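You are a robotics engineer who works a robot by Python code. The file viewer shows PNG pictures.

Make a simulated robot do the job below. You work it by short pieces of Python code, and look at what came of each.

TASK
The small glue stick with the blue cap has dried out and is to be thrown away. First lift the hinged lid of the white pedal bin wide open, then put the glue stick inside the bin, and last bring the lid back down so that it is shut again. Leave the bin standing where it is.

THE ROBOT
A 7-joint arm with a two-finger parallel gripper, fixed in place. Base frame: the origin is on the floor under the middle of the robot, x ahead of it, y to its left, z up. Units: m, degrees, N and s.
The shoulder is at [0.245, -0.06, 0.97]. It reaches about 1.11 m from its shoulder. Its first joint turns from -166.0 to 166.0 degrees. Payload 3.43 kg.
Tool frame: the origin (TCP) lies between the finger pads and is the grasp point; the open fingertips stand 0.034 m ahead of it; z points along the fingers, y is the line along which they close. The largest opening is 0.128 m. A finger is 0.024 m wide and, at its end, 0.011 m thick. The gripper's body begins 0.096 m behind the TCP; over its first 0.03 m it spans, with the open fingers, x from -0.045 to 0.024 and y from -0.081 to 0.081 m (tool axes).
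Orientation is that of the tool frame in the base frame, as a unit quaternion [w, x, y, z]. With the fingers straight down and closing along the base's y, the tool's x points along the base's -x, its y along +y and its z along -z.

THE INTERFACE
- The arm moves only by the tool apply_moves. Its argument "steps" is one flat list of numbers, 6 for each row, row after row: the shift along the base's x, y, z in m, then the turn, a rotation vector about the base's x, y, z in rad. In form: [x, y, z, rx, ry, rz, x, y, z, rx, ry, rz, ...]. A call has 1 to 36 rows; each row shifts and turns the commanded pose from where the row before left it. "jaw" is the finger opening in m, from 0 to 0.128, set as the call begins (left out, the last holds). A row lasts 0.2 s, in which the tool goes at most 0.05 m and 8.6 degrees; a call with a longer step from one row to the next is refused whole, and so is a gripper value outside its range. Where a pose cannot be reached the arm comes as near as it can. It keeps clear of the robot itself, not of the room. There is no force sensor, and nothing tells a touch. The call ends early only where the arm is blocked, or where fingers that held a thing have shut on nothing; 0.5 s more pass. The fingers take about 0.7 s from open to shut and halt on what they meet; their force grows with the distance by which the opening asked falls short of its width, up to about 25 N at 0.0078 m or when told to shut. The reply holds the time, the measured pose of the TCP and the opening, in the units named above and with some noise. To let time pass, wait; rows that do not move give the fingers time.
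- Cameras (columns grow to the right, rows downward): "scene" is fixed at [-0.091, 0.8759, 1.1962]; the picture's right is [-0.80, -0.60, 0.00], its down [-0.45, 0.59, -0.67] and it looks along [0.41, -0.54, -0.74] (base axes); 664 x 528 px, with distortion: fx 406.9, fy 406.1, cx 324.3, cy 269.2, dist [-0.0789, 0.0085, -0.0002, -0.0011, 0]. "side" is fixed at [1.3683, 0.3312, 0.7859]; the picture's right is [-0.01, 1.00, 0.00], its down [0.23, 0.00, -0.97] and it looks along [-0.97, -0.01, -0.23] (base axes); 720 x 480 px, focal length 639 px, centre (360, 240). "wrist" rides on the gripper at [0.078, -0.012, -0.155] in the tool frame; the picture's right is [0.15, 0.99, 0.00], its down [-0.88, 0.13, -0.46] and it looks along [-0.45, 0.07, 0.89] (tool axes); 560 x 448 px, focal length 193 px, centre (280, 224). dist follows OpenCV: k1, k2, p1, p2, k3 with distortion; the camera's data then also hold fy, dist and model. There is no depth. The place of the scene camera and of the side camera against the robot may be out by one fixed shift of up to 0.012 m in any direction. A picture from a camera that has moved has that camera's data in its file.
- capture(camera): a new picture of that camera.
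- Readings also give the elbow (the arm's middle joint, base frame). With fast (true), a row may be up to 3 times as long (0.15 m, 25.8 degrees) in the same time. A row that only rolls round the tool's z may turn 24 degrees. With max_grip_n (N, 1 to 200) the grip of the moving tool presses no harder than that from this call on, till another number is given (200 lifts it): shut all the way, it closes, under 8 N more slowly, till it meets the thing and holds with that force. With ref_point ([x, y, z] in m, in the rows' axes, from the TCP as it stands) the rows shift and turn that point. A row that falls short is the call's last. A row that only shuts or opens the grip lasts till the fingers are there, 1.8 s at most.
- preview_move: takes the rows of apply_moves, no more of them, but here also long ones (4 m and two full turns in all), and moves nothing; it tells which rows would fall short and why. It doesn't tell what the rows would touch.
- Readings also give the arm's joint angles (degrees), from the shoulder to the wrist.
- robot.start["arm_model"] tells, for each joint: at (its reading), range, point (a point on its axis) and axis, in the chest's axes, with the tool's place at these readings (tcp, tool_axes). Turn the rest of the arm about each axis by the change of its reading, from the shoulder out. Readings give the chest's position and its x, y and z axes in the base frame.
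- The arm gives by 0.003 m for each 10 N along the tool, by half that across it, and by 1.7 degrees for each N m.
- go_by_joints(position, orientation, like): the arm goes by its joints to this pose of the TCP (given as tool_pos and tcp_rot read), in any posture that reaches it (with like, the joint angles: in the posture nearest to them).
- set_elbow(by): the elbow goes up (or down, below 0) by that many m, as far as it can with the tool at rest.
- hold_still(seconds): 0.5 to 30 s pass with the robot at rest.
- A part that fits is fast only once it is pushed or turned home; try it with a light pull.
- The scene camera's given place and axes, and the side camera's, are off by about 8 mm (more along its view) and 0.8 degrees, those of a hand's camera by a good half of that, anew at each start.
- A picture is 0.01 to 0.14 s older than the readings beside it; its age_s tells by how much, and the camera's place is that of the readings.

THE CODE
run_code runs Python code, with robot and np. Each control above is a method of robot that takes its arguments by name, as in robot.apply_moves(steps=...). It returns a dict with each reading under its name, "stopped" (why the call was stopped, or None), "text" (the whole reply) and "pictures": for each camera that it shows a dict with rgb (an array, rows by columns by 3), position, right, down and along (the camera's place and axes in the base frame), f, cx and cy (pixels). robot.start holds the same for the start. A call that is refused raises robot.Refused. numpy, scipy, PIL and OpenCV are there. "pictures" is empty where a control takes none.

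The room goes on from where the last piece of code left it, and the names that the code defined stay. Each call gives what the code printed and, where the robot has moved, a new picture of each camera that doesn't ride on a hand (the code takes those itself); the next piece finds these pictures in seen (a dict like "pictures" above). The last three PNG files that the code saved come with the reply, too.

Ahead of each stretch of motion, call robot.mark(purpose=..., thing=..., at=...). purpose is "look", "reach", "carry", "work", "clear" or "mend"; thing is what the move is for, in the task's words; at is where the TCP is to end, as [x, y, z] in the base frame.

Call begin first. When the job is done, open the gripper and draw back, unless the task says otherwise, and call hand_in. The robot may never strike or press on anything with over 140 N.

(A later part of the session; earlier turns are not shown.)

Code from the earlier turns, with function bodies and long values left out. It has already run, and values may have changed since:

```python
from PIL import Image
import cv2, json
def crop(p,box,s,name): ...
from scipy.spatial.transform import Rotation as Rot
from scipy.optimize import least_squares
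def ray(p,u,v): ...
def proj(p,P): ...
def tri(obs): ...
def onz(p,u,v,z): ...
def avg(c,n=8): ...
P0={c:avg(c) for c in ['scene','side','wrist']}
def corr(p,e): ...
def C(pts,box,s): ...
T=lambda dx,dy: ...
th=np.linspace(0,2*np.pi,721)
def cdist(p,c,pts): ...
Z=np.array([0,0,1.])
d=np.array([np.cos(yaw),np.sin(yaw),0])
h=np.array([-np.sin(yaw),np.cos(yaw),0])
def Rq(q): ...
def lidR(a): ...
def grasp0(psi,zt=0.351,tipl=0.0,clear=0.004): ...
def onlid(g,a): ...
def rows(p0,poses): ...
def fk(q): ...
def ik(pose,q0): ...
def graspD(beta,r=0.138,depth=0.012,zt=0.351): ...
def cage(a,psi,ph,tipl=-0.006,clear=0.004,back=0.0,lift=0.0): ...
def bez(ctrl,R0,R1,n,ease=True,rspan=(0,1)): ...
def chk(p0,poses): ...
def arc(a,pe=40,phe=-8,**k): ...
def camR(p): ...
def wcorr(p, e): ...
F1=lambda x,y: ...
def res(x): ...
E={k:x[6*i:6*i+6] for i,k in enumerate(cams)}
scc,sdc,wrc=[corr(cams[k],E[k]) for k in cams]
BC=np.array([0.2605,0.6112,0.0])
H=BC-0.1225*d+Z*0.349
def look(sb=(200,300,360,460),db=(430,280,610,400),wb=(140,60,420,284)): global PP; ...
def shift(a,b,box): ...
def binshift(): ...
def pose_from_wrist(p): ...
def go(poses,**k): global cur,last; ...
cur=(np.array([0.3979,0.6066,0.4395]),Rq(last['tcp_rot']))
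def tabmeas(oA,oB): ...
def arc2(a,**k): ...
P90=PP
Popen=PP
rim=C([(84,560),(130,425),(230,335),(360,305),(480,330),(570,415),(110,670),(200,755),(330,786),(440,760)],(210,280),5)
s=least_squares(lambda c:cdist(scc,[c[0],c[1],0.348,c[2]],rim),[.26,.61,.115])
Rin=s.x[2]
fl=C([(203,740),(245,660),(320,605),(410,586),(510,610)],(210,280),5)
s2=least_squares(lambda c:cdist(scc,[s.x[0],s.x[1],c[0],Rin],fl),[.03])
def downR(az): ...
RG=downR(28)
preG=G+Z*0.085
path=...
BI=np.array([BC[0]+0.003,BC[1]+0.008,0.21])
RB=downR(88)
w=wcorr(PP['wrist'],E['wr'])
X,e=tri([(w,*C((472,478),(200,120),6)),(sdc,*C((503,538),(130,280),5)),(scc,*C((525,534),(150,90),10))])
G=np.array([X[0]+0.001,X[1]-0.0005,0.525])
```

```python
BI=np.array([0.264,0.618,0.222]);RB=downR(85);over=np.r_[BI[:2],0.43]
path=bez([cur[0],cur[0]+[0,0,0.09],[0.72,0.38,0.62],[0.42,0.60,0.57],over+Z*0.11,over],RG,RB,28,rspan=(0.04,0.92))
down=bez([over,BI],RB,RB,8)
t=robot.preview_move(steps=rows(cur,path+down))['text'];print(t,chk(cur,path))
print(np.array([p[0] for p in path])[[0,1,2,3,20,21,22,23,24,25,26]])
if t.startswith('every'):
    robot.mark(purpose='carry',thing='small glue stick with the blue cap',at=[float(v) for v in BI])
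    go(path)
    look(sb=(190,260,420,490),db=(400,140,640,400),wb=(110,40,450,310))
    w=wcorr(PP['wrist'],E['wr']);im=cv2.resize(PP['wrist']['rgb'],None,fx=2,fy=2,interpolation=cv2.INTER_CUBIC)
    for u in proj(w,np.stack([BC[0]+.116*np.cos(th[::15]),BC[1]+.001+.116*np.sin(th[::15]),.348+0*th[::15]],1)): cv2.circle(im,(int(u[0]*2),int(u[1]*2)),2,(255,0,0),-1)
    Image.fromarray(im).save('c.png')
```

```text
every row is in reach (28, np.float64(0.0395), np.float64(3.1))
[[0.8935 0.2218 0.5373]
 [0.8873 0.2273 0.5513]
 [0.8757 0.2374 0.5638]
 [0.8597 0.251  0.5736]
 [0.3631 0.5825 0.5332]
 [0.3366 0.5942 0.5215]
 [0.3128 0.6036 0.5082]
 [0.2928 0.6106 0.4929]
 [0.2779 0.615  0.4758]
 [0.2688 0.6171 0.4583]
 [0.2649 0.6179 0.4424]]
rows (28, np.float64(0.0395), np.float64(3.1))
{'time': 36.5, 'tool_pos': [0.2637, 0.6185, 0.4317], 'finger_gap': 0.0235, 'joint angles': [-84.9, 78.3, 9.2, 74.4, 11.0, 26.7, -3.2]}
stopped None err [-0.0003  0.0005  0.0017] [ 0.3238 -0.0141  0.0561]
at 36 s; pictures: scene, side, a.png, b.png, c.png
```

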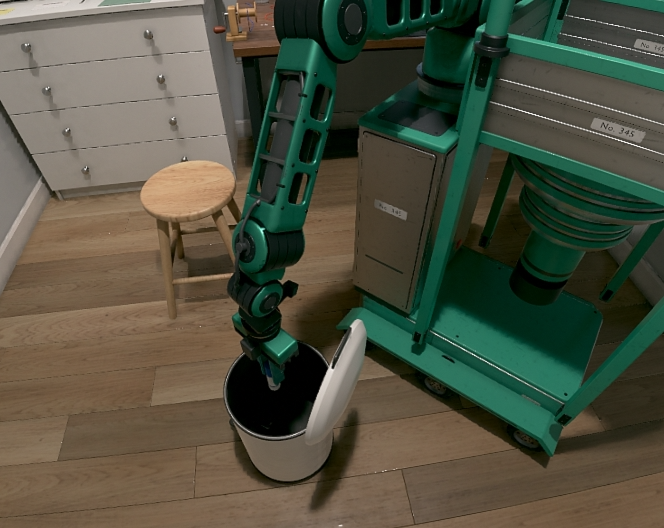

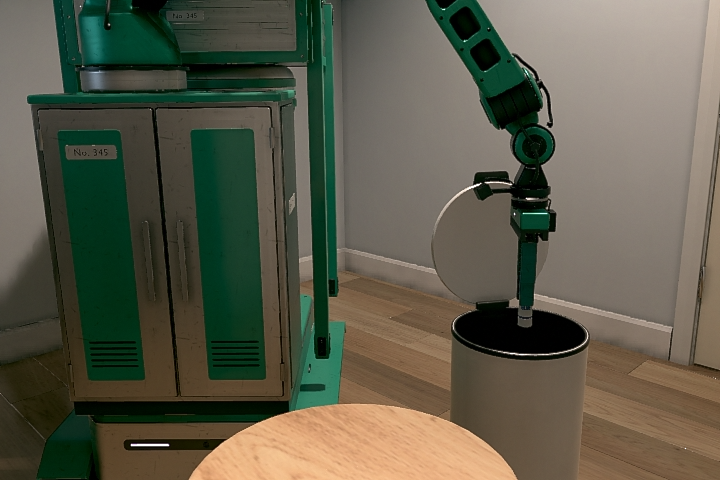

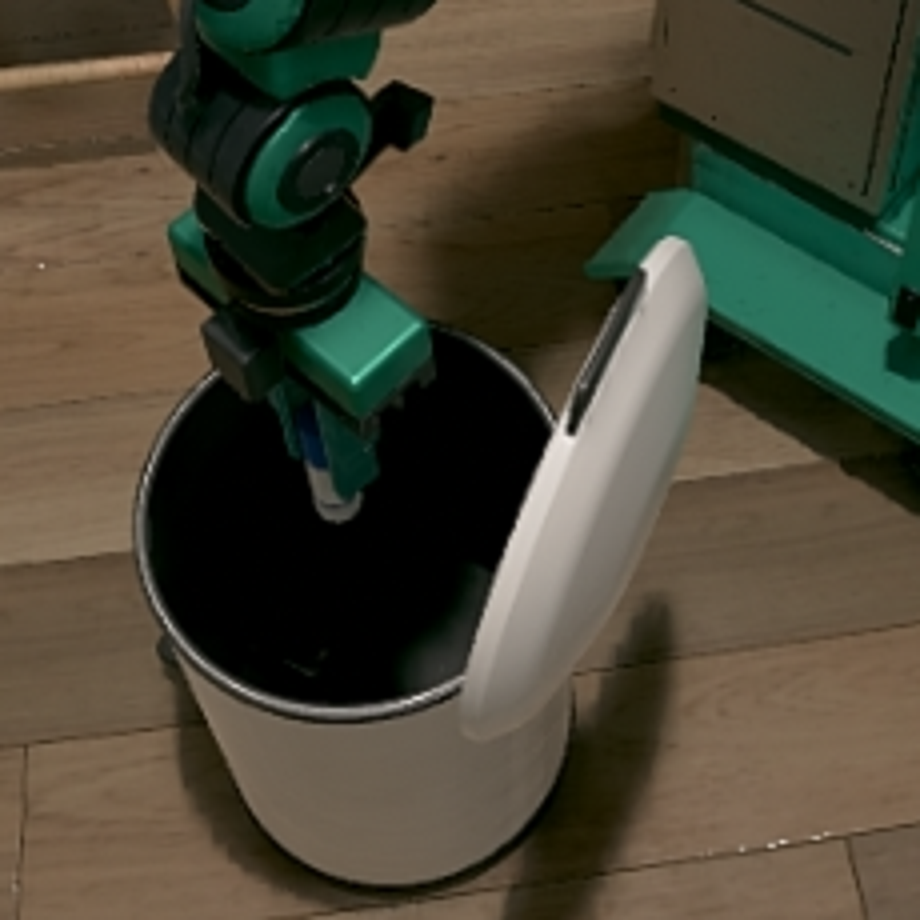

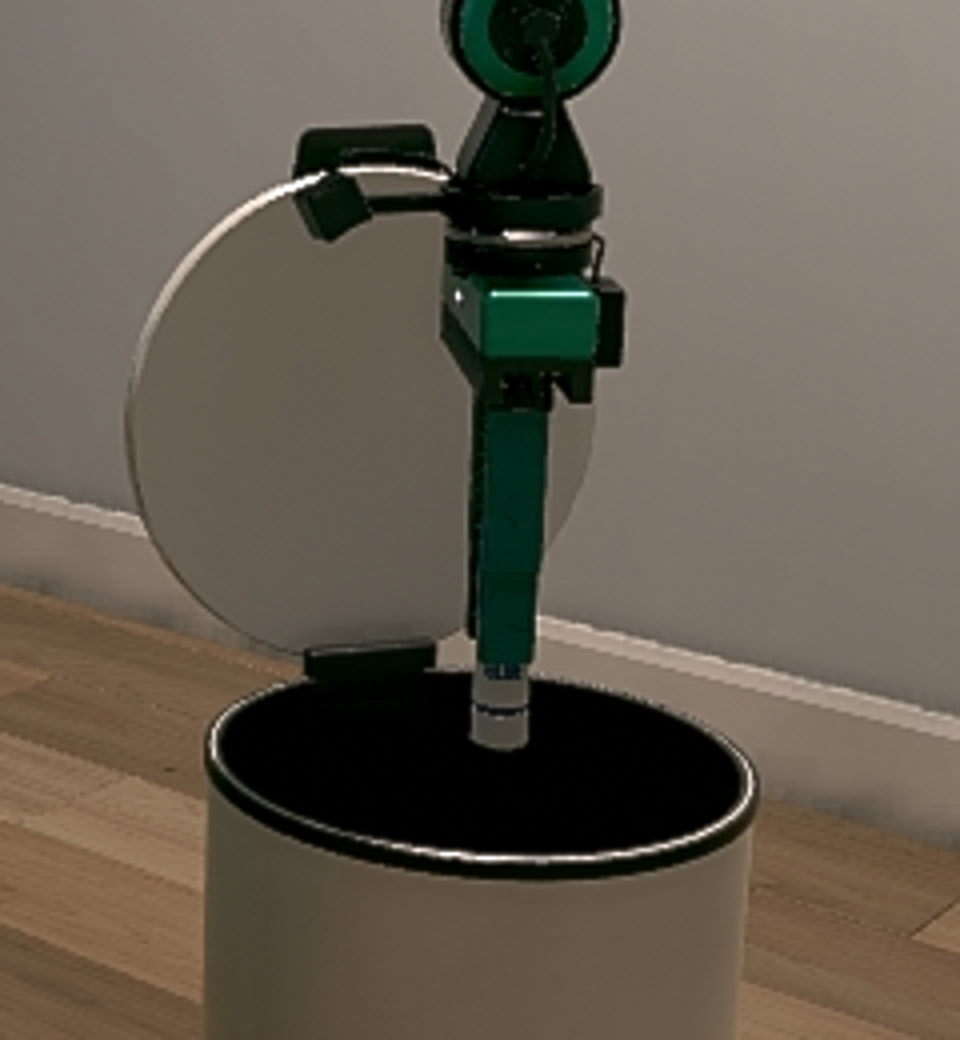

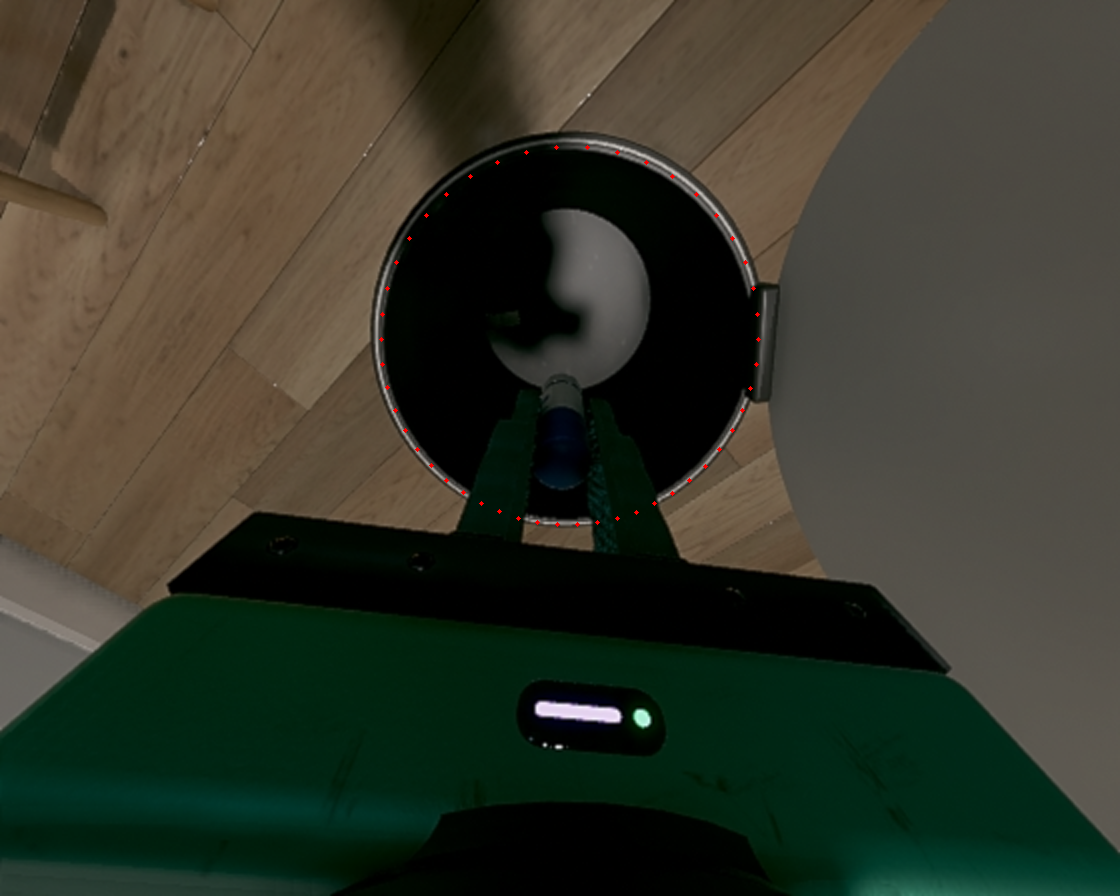

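```python
BI=np.array([0.264,0.617,0.215]);down=bez([cur[0],BI],RB,RB,10)
t=robot.preview_move(steps=rows(cur,down))['text'];print(t)
if t.startswith('every') and go(down):
    robot.mark(purpose='clear',thing='small glue stick with the blue cap',at=[0.264,0.617,0.45])
    go([cur],jaw=0.05)
    look(sb=(190,260,420,490),db=(400,140,640,400),wb=(110,40,450,310))
    print('rim',shift(P90['scene'],PP['scene'],(220,385,270,440)));binshift()
```

```text
every row is in reach
rows (10, np.float64(0.0282), np.float64(0.0))
{'time': 38.8, 'tool_pos': [0.2637, 0.6176, 0.2157], 'finger_gap': 0.0235, 'joint angles': [-87.6, 109.2, 6.9, 36.7, 8.8, 33.3, -4.6]}
stopped None err [-0.0003  0.0006  0.0007] [ 0.3238 -0.0141  0.0561]
rows (1, np.float64(0.0), np.float64(0.0))
{'time': 39.6, 'tool_pos': [0.2623, 0.6183, 0.2157], 'finger_gap': 0.0498, 'joint angles': [-87.6, 109.1, 7.0, 37.0, 8.7, 33.1, -4.6]}
stopped None err [-0.0017  0.0013  0.0007] [ 0.3238 -0.0141  0.0561]
rim [0.04 0.06]
side rim right [0.49 0.01] side rim left [0.27 0.16]
scene base [-1.18  0.41] pedal [0.6  2.07]
at 40 s; pictures: scene, side, a.png, b.png, c.png
```

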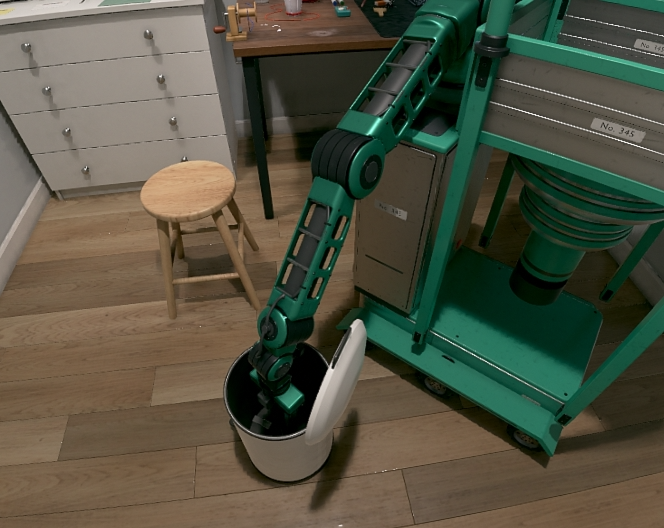

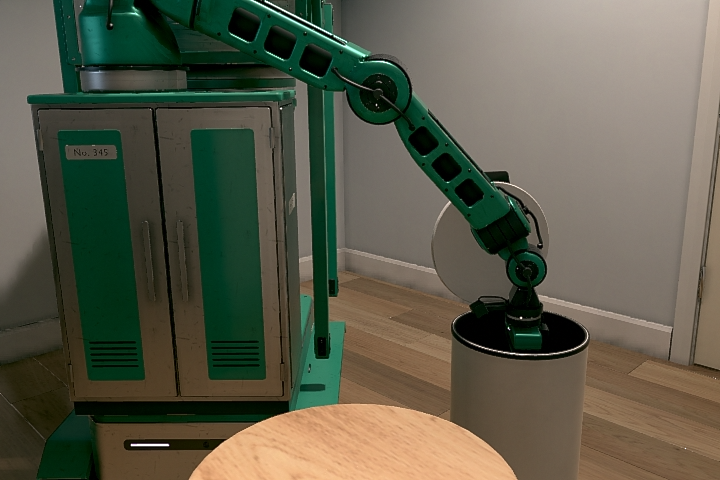

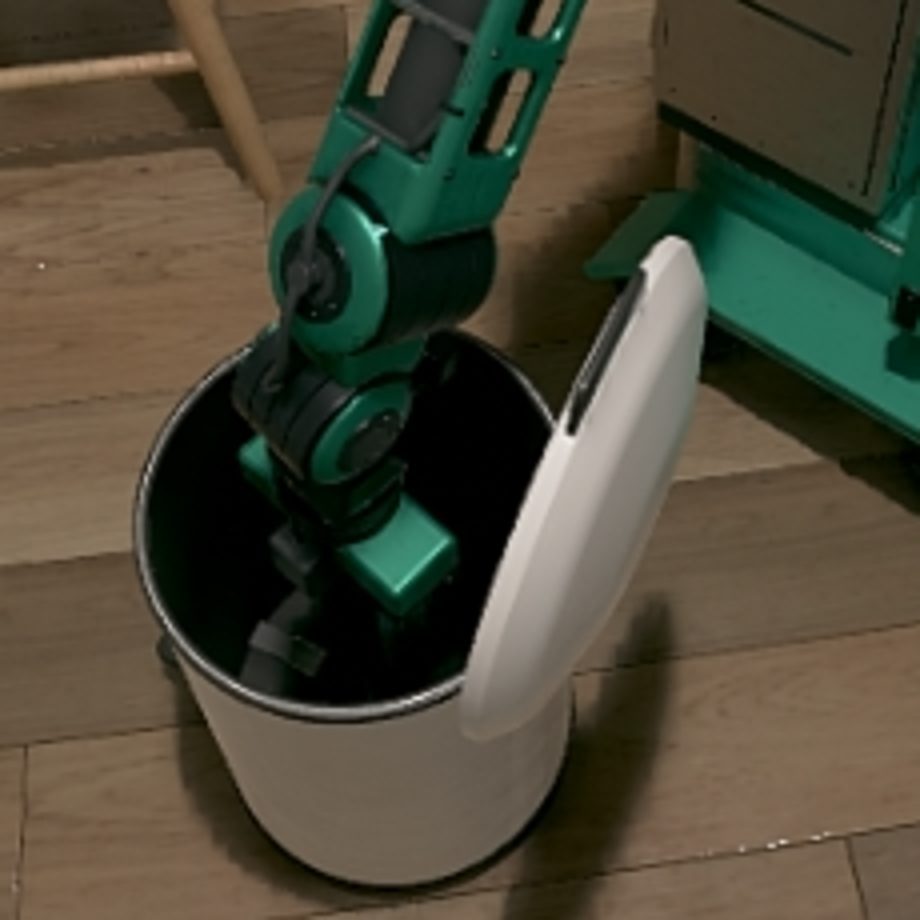

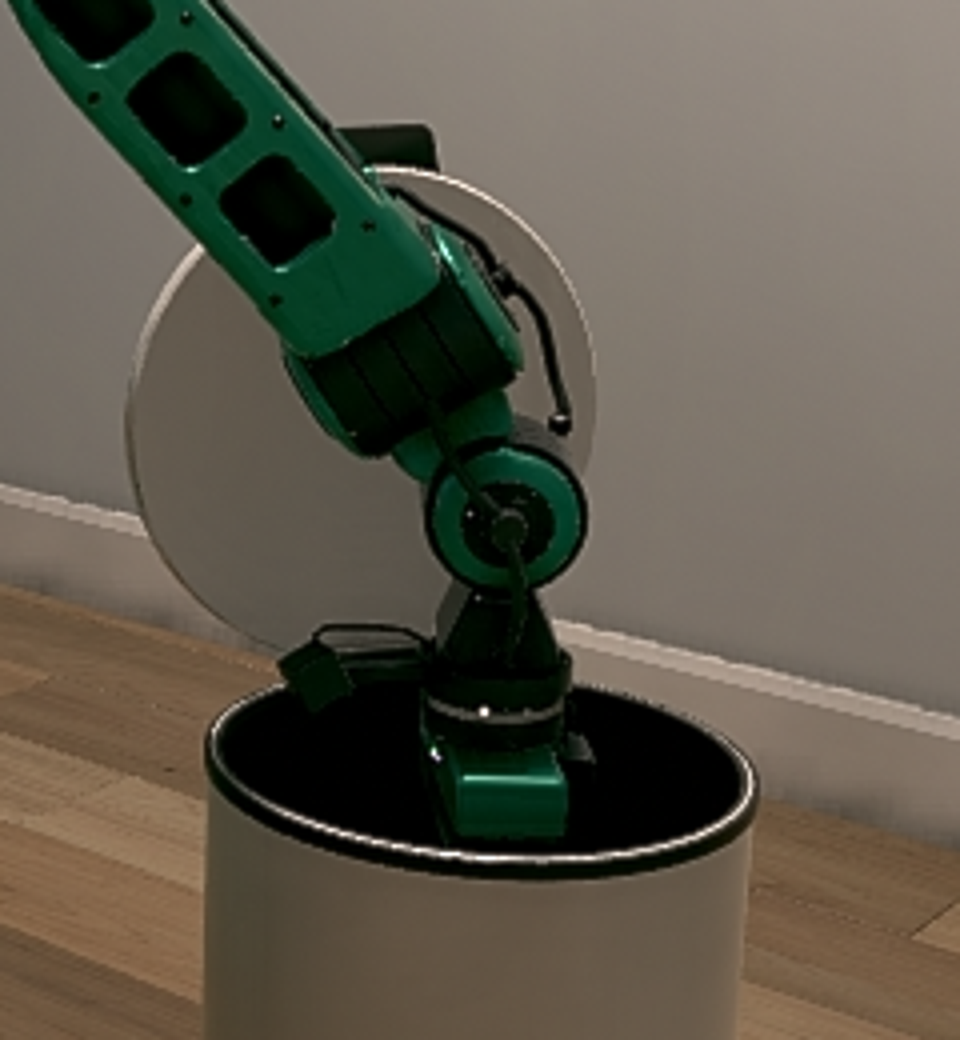

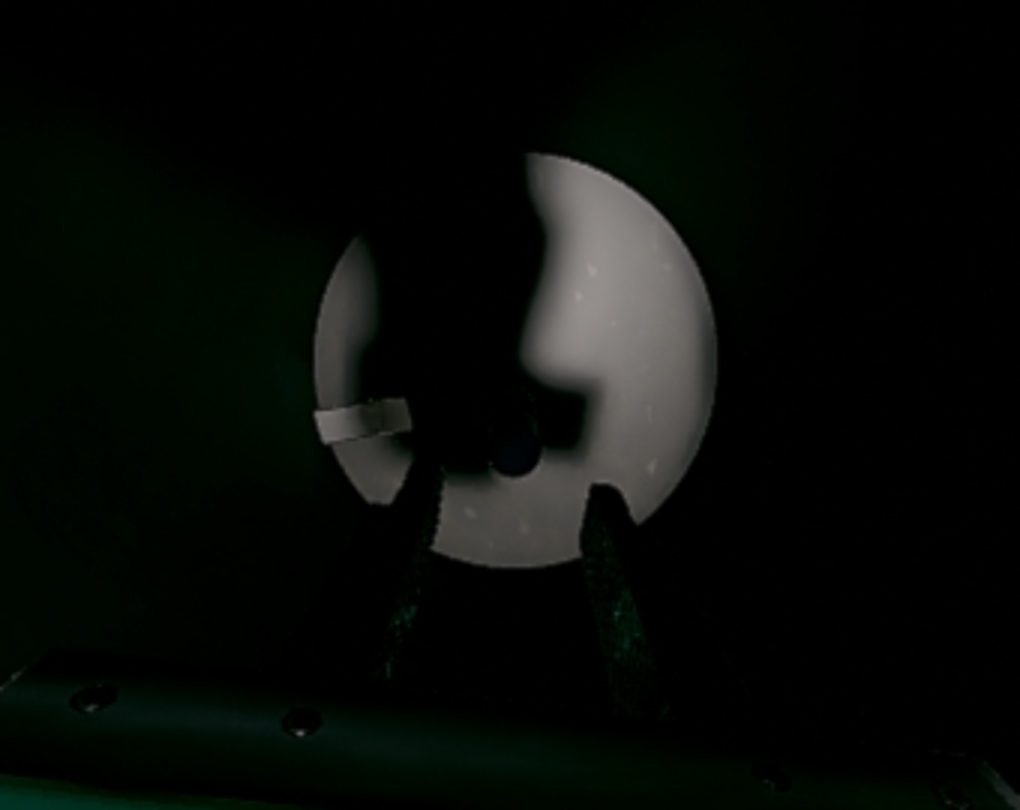

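```python
A0=94.5
g=arc2(A0);pre=(g[0]+Z*0.032,g[1])
def box(x0,x1,y0,y1,z0,z1,n=6): return np.array(np.meshgrid(np.linspace(x0,x1,n),np.linspace(y0,y1,n),np.linspace(z0,z1,2*n))).reshape(3,-1).T
def hand(gap): return np.vstack([box(-.012,.012,gap/2,gap/2+.016,-.096,.034),box(-.012,.012,-gap/2-.016,-gap/2,-.096,.034),box(-.03,.03,-.078,.078,-.14,-.096),box(-.045,.035,-.04,.04,-.29,-.096),box(.06,.1,-.03,.01,-.19,-.145)])
def clr(P,a,gap):
    W=P[0]+P[1].apply(hand(gap));Lp=H+lidR(a).inv().apply(W-H)-BC
    r,l,z=Lp@d,Lp@h,Lp[:,2]
    dl=np.hypot(np.maximum(np.hypot(r,l)-.127,0),np.maximum(np.abs(z-.363)-.017,0))
    dt=np.sqrt(np.maximum(np.abs(r-.133)-.013,0)**2+np.maximum(np.abs(l)-.04,0)**2+np.maximum(np.abs(z-.353)-.002,0)**2)
    Q=W-BC;db=np.hypot(np.maximum(np.abs(np.hypot(Q[:,0],Q[:,1])-.12)-.005,0),np.maximum(Q[:,2]-.35,0))
    return [round(float(v.min()),3) for v in (dl,dt,db)]
path=bez([cur[0],cur[0]+Z*0.25,[0.268,0.617,0.58],[0.27,0.60,0.70],pre[0]+[0.04,0,0.045],pre[0]],cur[1],pre[1],22,rspan=(0.38,0.97))
for P in path: print(P[0],clr(P,A0,0.05))
t=robot.preview_move(steps=rows(cur,path+[g]+[arc2(a) for a in range(90,-1,-10)]+[arc(0,back=0.07)]))['text'];print(t,chk(cur,path))
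if t.startswith('every') and min(min(clr(P,A0,0.05)) for P in path)>0.02:
    robot.mark(purpose='reach',thing='hinged lid of the white pedal bin',at=[float(v) for v in g[0]])
    go(path)
    look(sb=(210,280,420,490),db=(400,140,620,390),wb=(200,120,370,260))
    print('lid shift',shift(Popen['scene'],PP['scene'],(305,385,360,447)))
    print(pose_from_wrist(PP['wrist'])[0]-cur[0])
```

```text
[0.264  0.617  0.2263] [0.04, 0.124, 0.026]
[0.264  0.617  0.2419] [0.04, 0.116, 0.026]
[0.2641 0.617  0.2612] [0.041, 0.107, 0.027]
[0.2641 0.617  0.2838] [0.043, 0.101, 0.04]
[0.2642 0.6169 0.3094] [0.045, 0.1, 0.061]
[0.2643 0.6168 0.3375] [0.048, 0.1, 0.067]
[0.2644 0.6165 0.3677] [0.05, 0.1, 0.067]
[0.2645 0.6161 0.3995] [0.052, 0.083, 0.069]
[0.2644 0.6154 0.4326] [0.055, 0.067, 0.083]
[0.2638 0.6143 0.4666] [0.056, 0.064, 0.107]
[0.2627 0.6127 0.5009] [0.057, 0.062, 0.135]
[0.2604 0.6103 0.5351] [0.063, 0.063, 0.166]
[0.2564 0.6069 0.5686] [0.081, 0.07, 0.197]
[0.2499 0.6022 0.6008] [0.082, 0.086, 0.225]
[0.2399 0.5961 0.6304] [0.073, 0.078, 0.252]
[0.2254 0.5885 0.6556] [0.063, 0.064, 0.275]
[0.2063 0.5797 0.674 ] [0.057, 0.05, 0.292]
[0.1843 0.5711 0.6836] [0.056, 0.04, 0.301]
[0.1629 0.5641 0.6848] [0.056, 0.037, 0.303]
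[0.1449 0.5594 0.68  ] [0.052, 0.033, 0.298]
[0.1316 0.5571 0.6725] [0.046, 0.03, 0.291]
[0.1232 0.5565 0.6648] [0.039, 0.028, 0.283]
every row is in reach (22, np.float64(0.0344), np.float64(5.6))
rows (22, np.float64(0.0344), np.float64(5.6))
{'time': 44.5, 'tool_pos': [0.1228, 0.5575, 0.6662], 'finger_gap': 0.0498, 'joint angles': [-84.9, 51.6, 15.3, 126.5, -3.7, -45.0, -20.5]}
stopped None err [-0.0004  0.001   0.0014] [ 0.1672  0.2752 -0.0647]
lid shift [ 0.03 -0.02]
[0.0015 0.0029 0.0005]
at 44 s; pictures: scene, side, a.png, b.png, c.png
```

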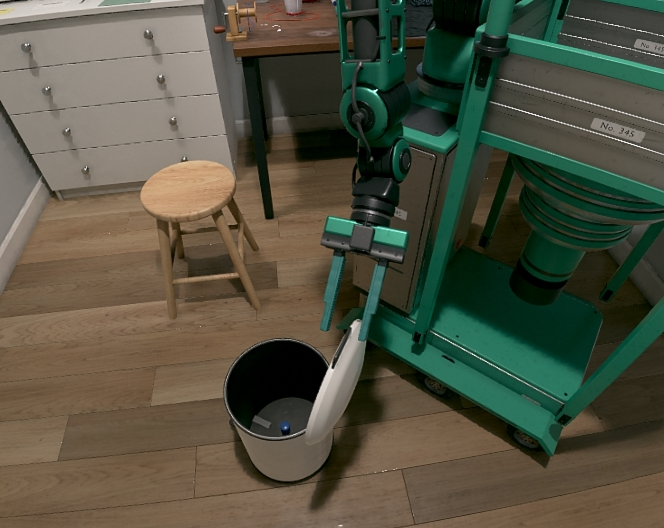

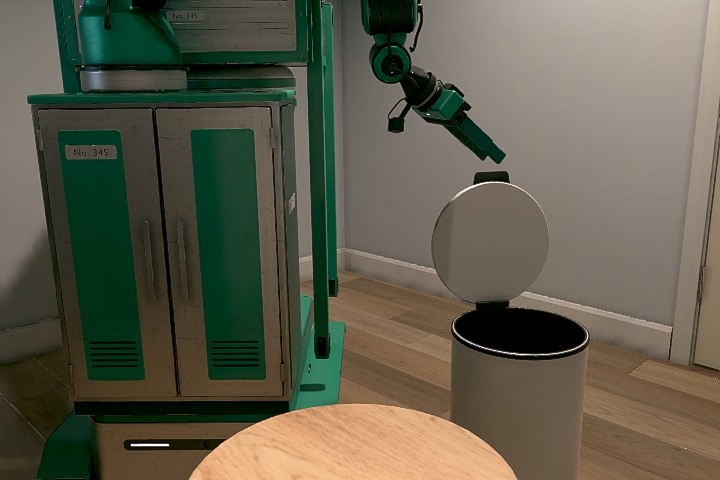

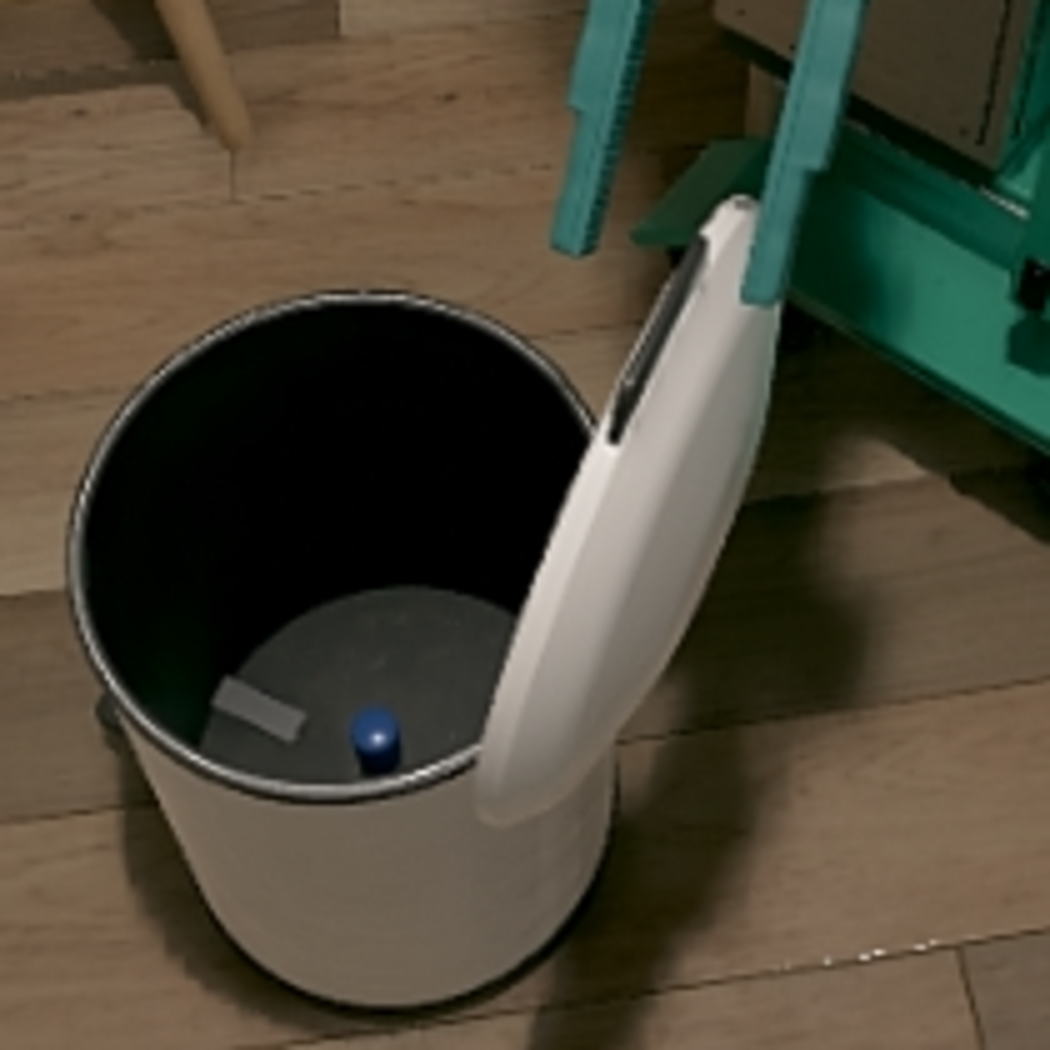

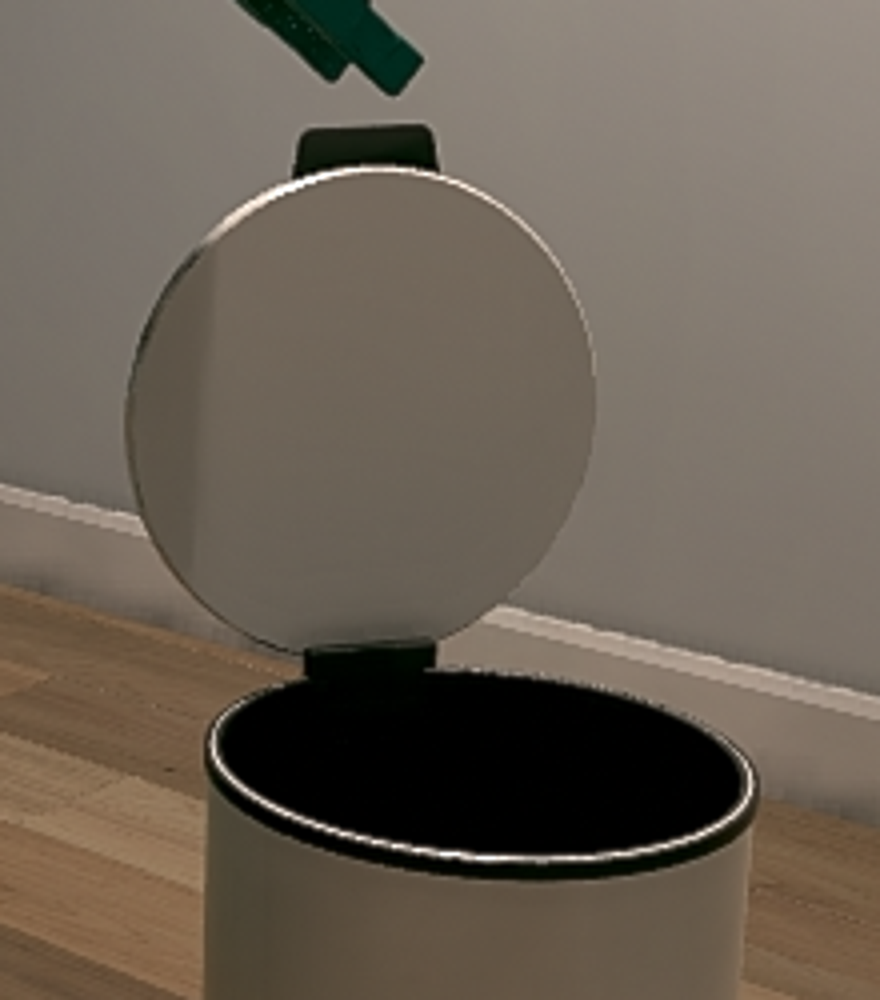

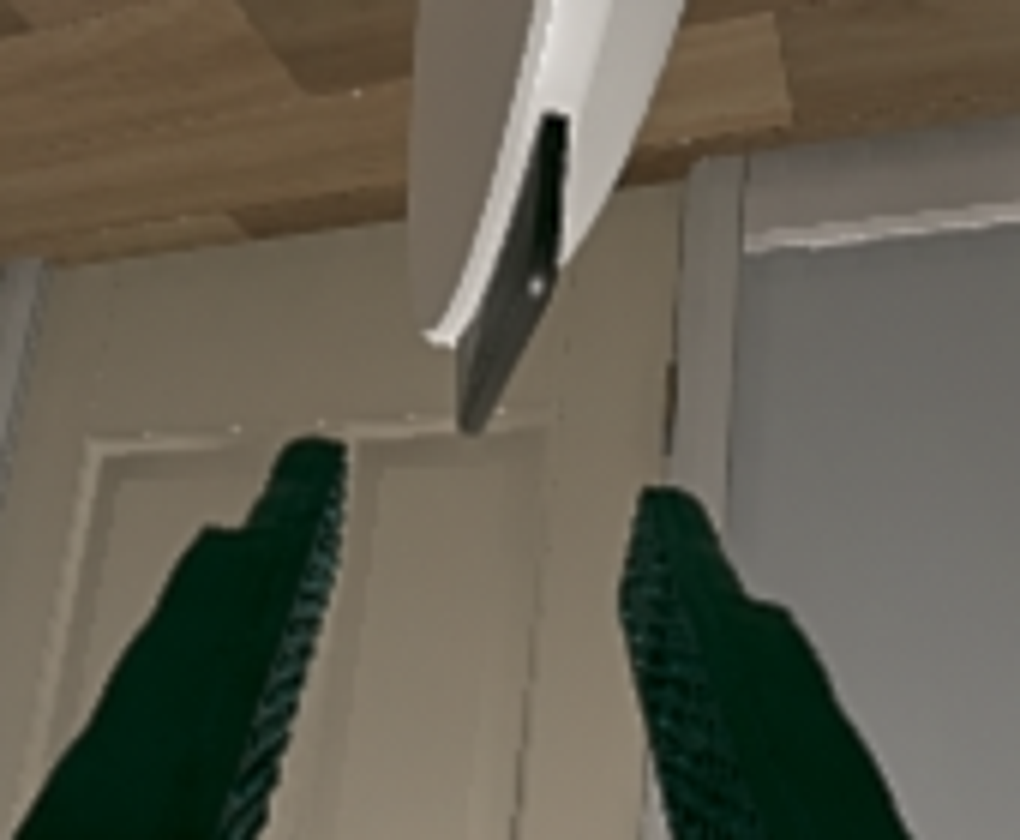

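```python
def arc3(a,**k):
    p,R=arc(a,clear=0.004+0.001*np.clip((a-60)/30,0,1),**k);return p-np.array([0,0.001,0.0005]),R
g=arc3(94.2)
ok=go(bez([cur[0],g[0]],cur[1],g[1],3))
ok=ok and go([cur],jaw=0.016)
if ok:
    robot.mark(purpose='work',thing='hinged lid of the white pedal bin',at=[float(v) for v in arc3(0)[0]])
    go([arc3(a) for a in [93,91.5,89.5]+list(np.linspace(87,12,29))+[10]])
look(sb=(200,290,400,490),db=(400,200,620,400),wb=(200,120,370,260));binshift()
print(pose_from_wrist(PP['wrist'])[0]-cur[0])
```

```text
rows (3, np.float64(0.0144), np.float64(0.1))
{'time': 46.3, 'tool_pos': [0.1233, 0.5555, 0.6324], 'finger_gap': 0.0498, 'joint angles': [-84.6, 56.4, 15.0, 124.9, -5.0, -47.7, -23.0]}
stopped None err [-0.0015 -0.0004  0.0009] [ 0.0583 -0.0805  0.0079]
rows (1, np.float64(0.0), np.float64(0.0))
{'time': 47.1, 'tool_pos': [0.1234, 0.556, 0.6329], 'finger_gap': 0.0156, 'joint angles': [-84.5, 56.4, 15.1, 124.8, -5.1, -47.7, -23.1]}
stopped None err [-0.0014  0.0001  0.0014] [ 0.1072  0.0707 -0.1097]
rows (33, np.float64(0.013), np.float64(2.8))
{'time': 54.7, 'tool_pos': [0.4072, 0.6061, 0.4075], 'finger_gap': 0.0161, 'joint angles': [-41.2, 102.1, 16.3, 80.0, -53.8, -17.7, -7.3]}
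stopped None err [0.0004 0.0008 0.0024] [-0.1592 -0.017   0.17  ]
side rim right [ 0.52 -0.06] side rim left [0.51 2.99]
scene base [-0.33  0.06] pedal [-0.94 -3.57]
[0.0005 0.0025 0.0009]
at 55 s; pictures: scene, side, a.png, b.png, c.png
```

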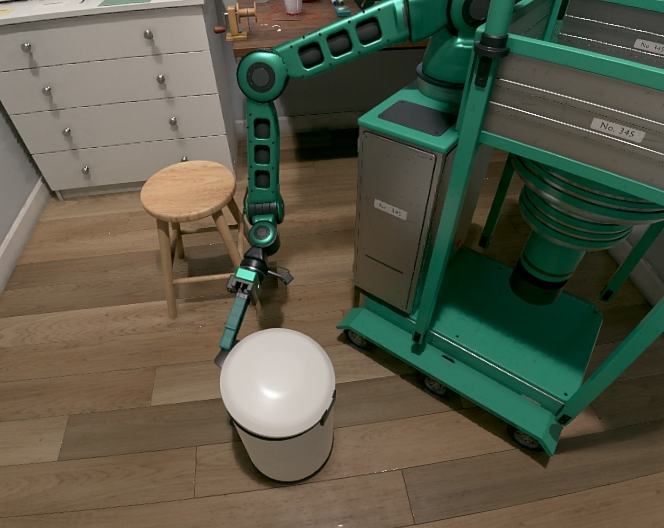

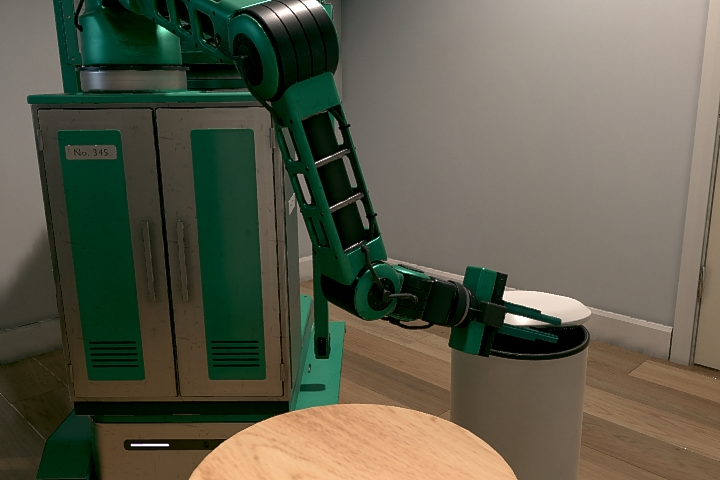

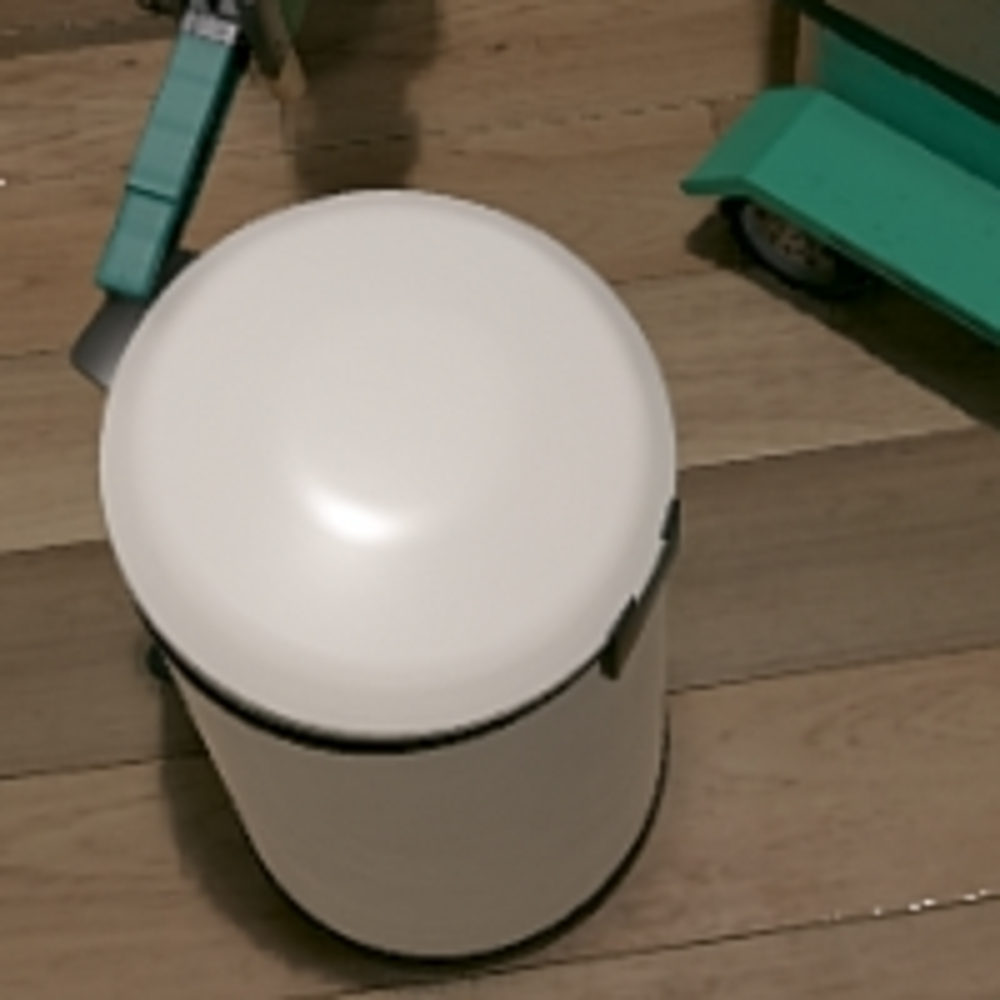

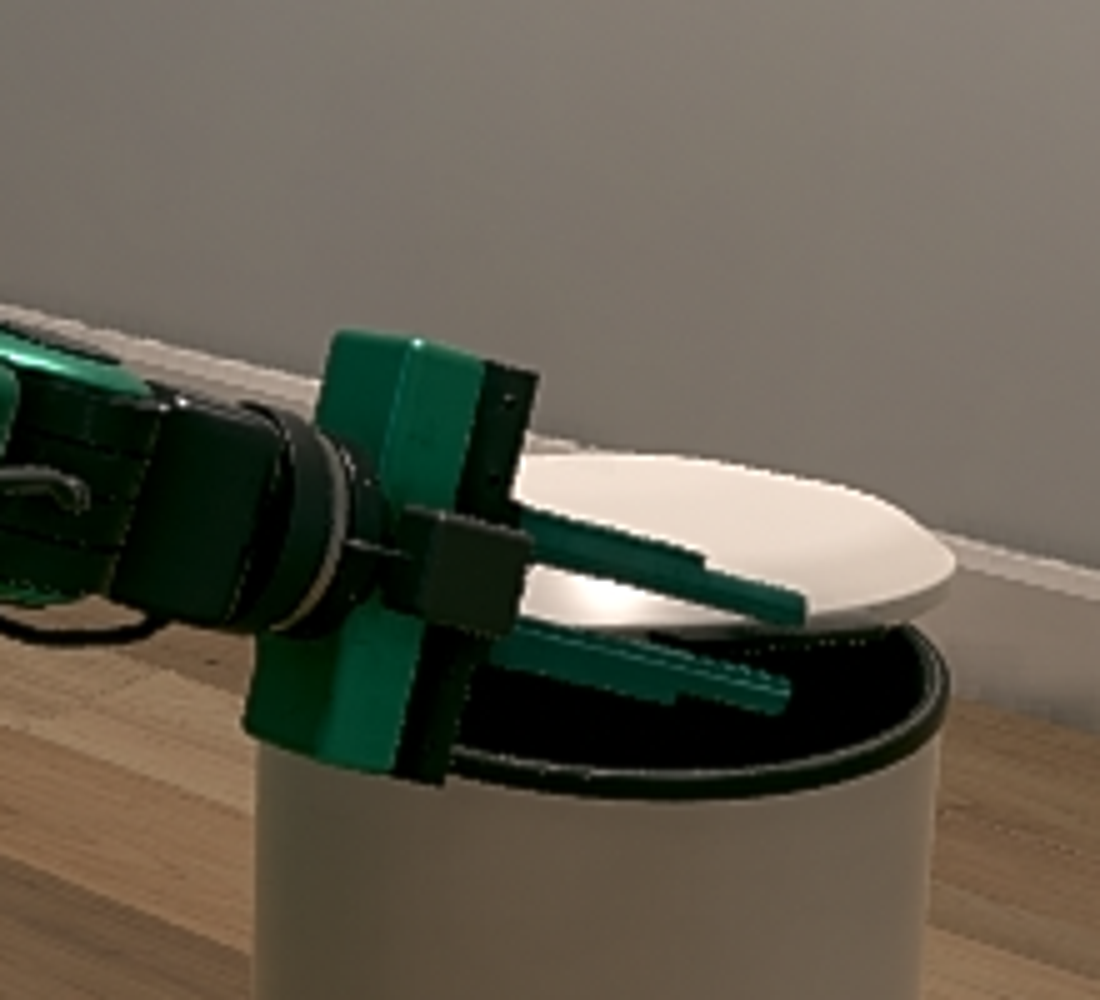

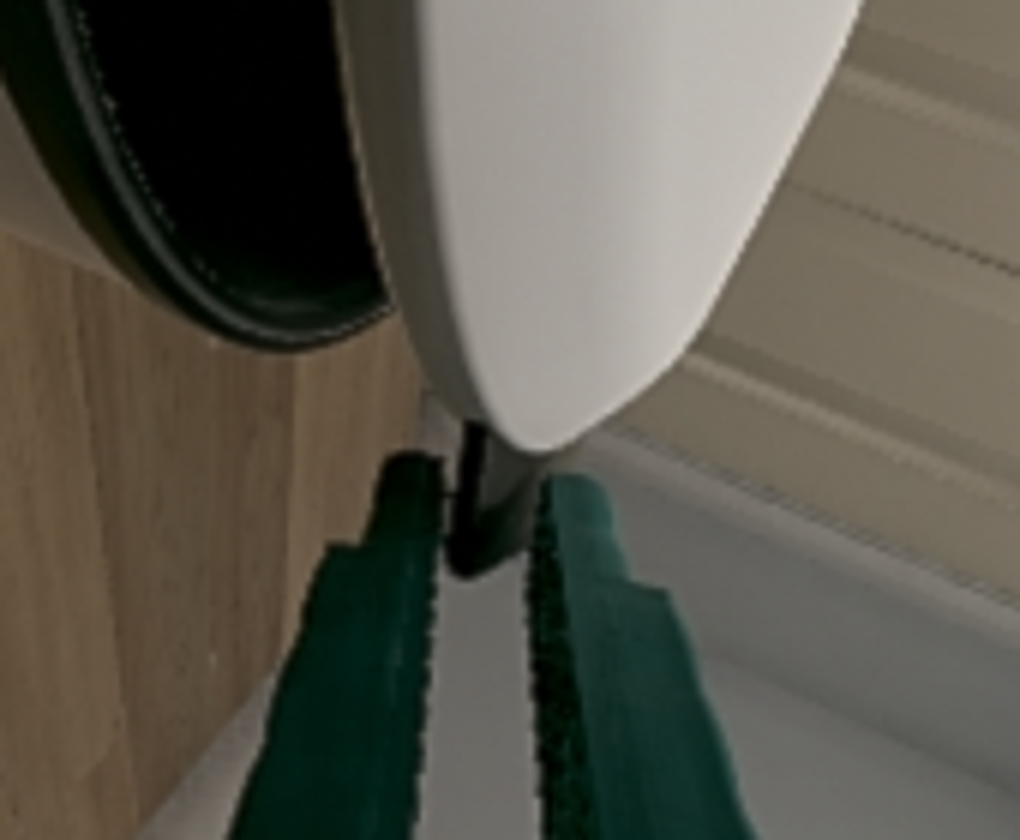

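```python
if go([arc3(a) for a in (8.5,6.5,4.5,2.8,1.4,0.4,-0.15)]):
    end=np.array([0.49,0.47,0.56])
    robot.mark(purpose='clear',thing='hinged lid of the white pedal bin',at=[float(v) for v in end])
    go([cur],jaw=0.05)
look(wb=(140,60,420,284));binshift()
print('lid vs start: side',shift(P0['side'],PP['side'],(565,300,596,345)),'scene',shift(P0['scene'],PP['scene'],(270,332,340,390)))
```

```text
rows (7, np.float64(0.0092), np.float64(2.1))
{'time': 56.6, 'tool_pos': [0.4085, 0.6076, 0.3601], 'finger_gap': 0.0164, 'joint angles': [-40.0, 108.0, 19.1, 72.7, -50.3, -14.0, 3.1]}
stopped None err [-0.0023  0.0022  0.0014] [-0.0261 -0.0279  0.0642]
rows (1, np.float64(0.0), np.float64(0.0))
{'time': 57.3, 'tool_pos': [0.4088, 0.6086, 0.3592], 'finger_gap': 0.0494, 'joint angles': [-40.0, 108.1, 19.1, 72.5, -50.4, -13.8, 3.1]}
stopped None err [-0.002   0.0032  0.0005] [-0.0261 -0.0279  0.0642]
side rim right [0.62 0.13] side rim left [ 3.35 -1.76]
scene base [-0.33  0.05] pedal [-0.36  0.34]
lid vs start: side [0.62 0.15] scene [-0.37  0.21]
at 57 s; pictures: scene, side, a.png, b.png, c.png
```

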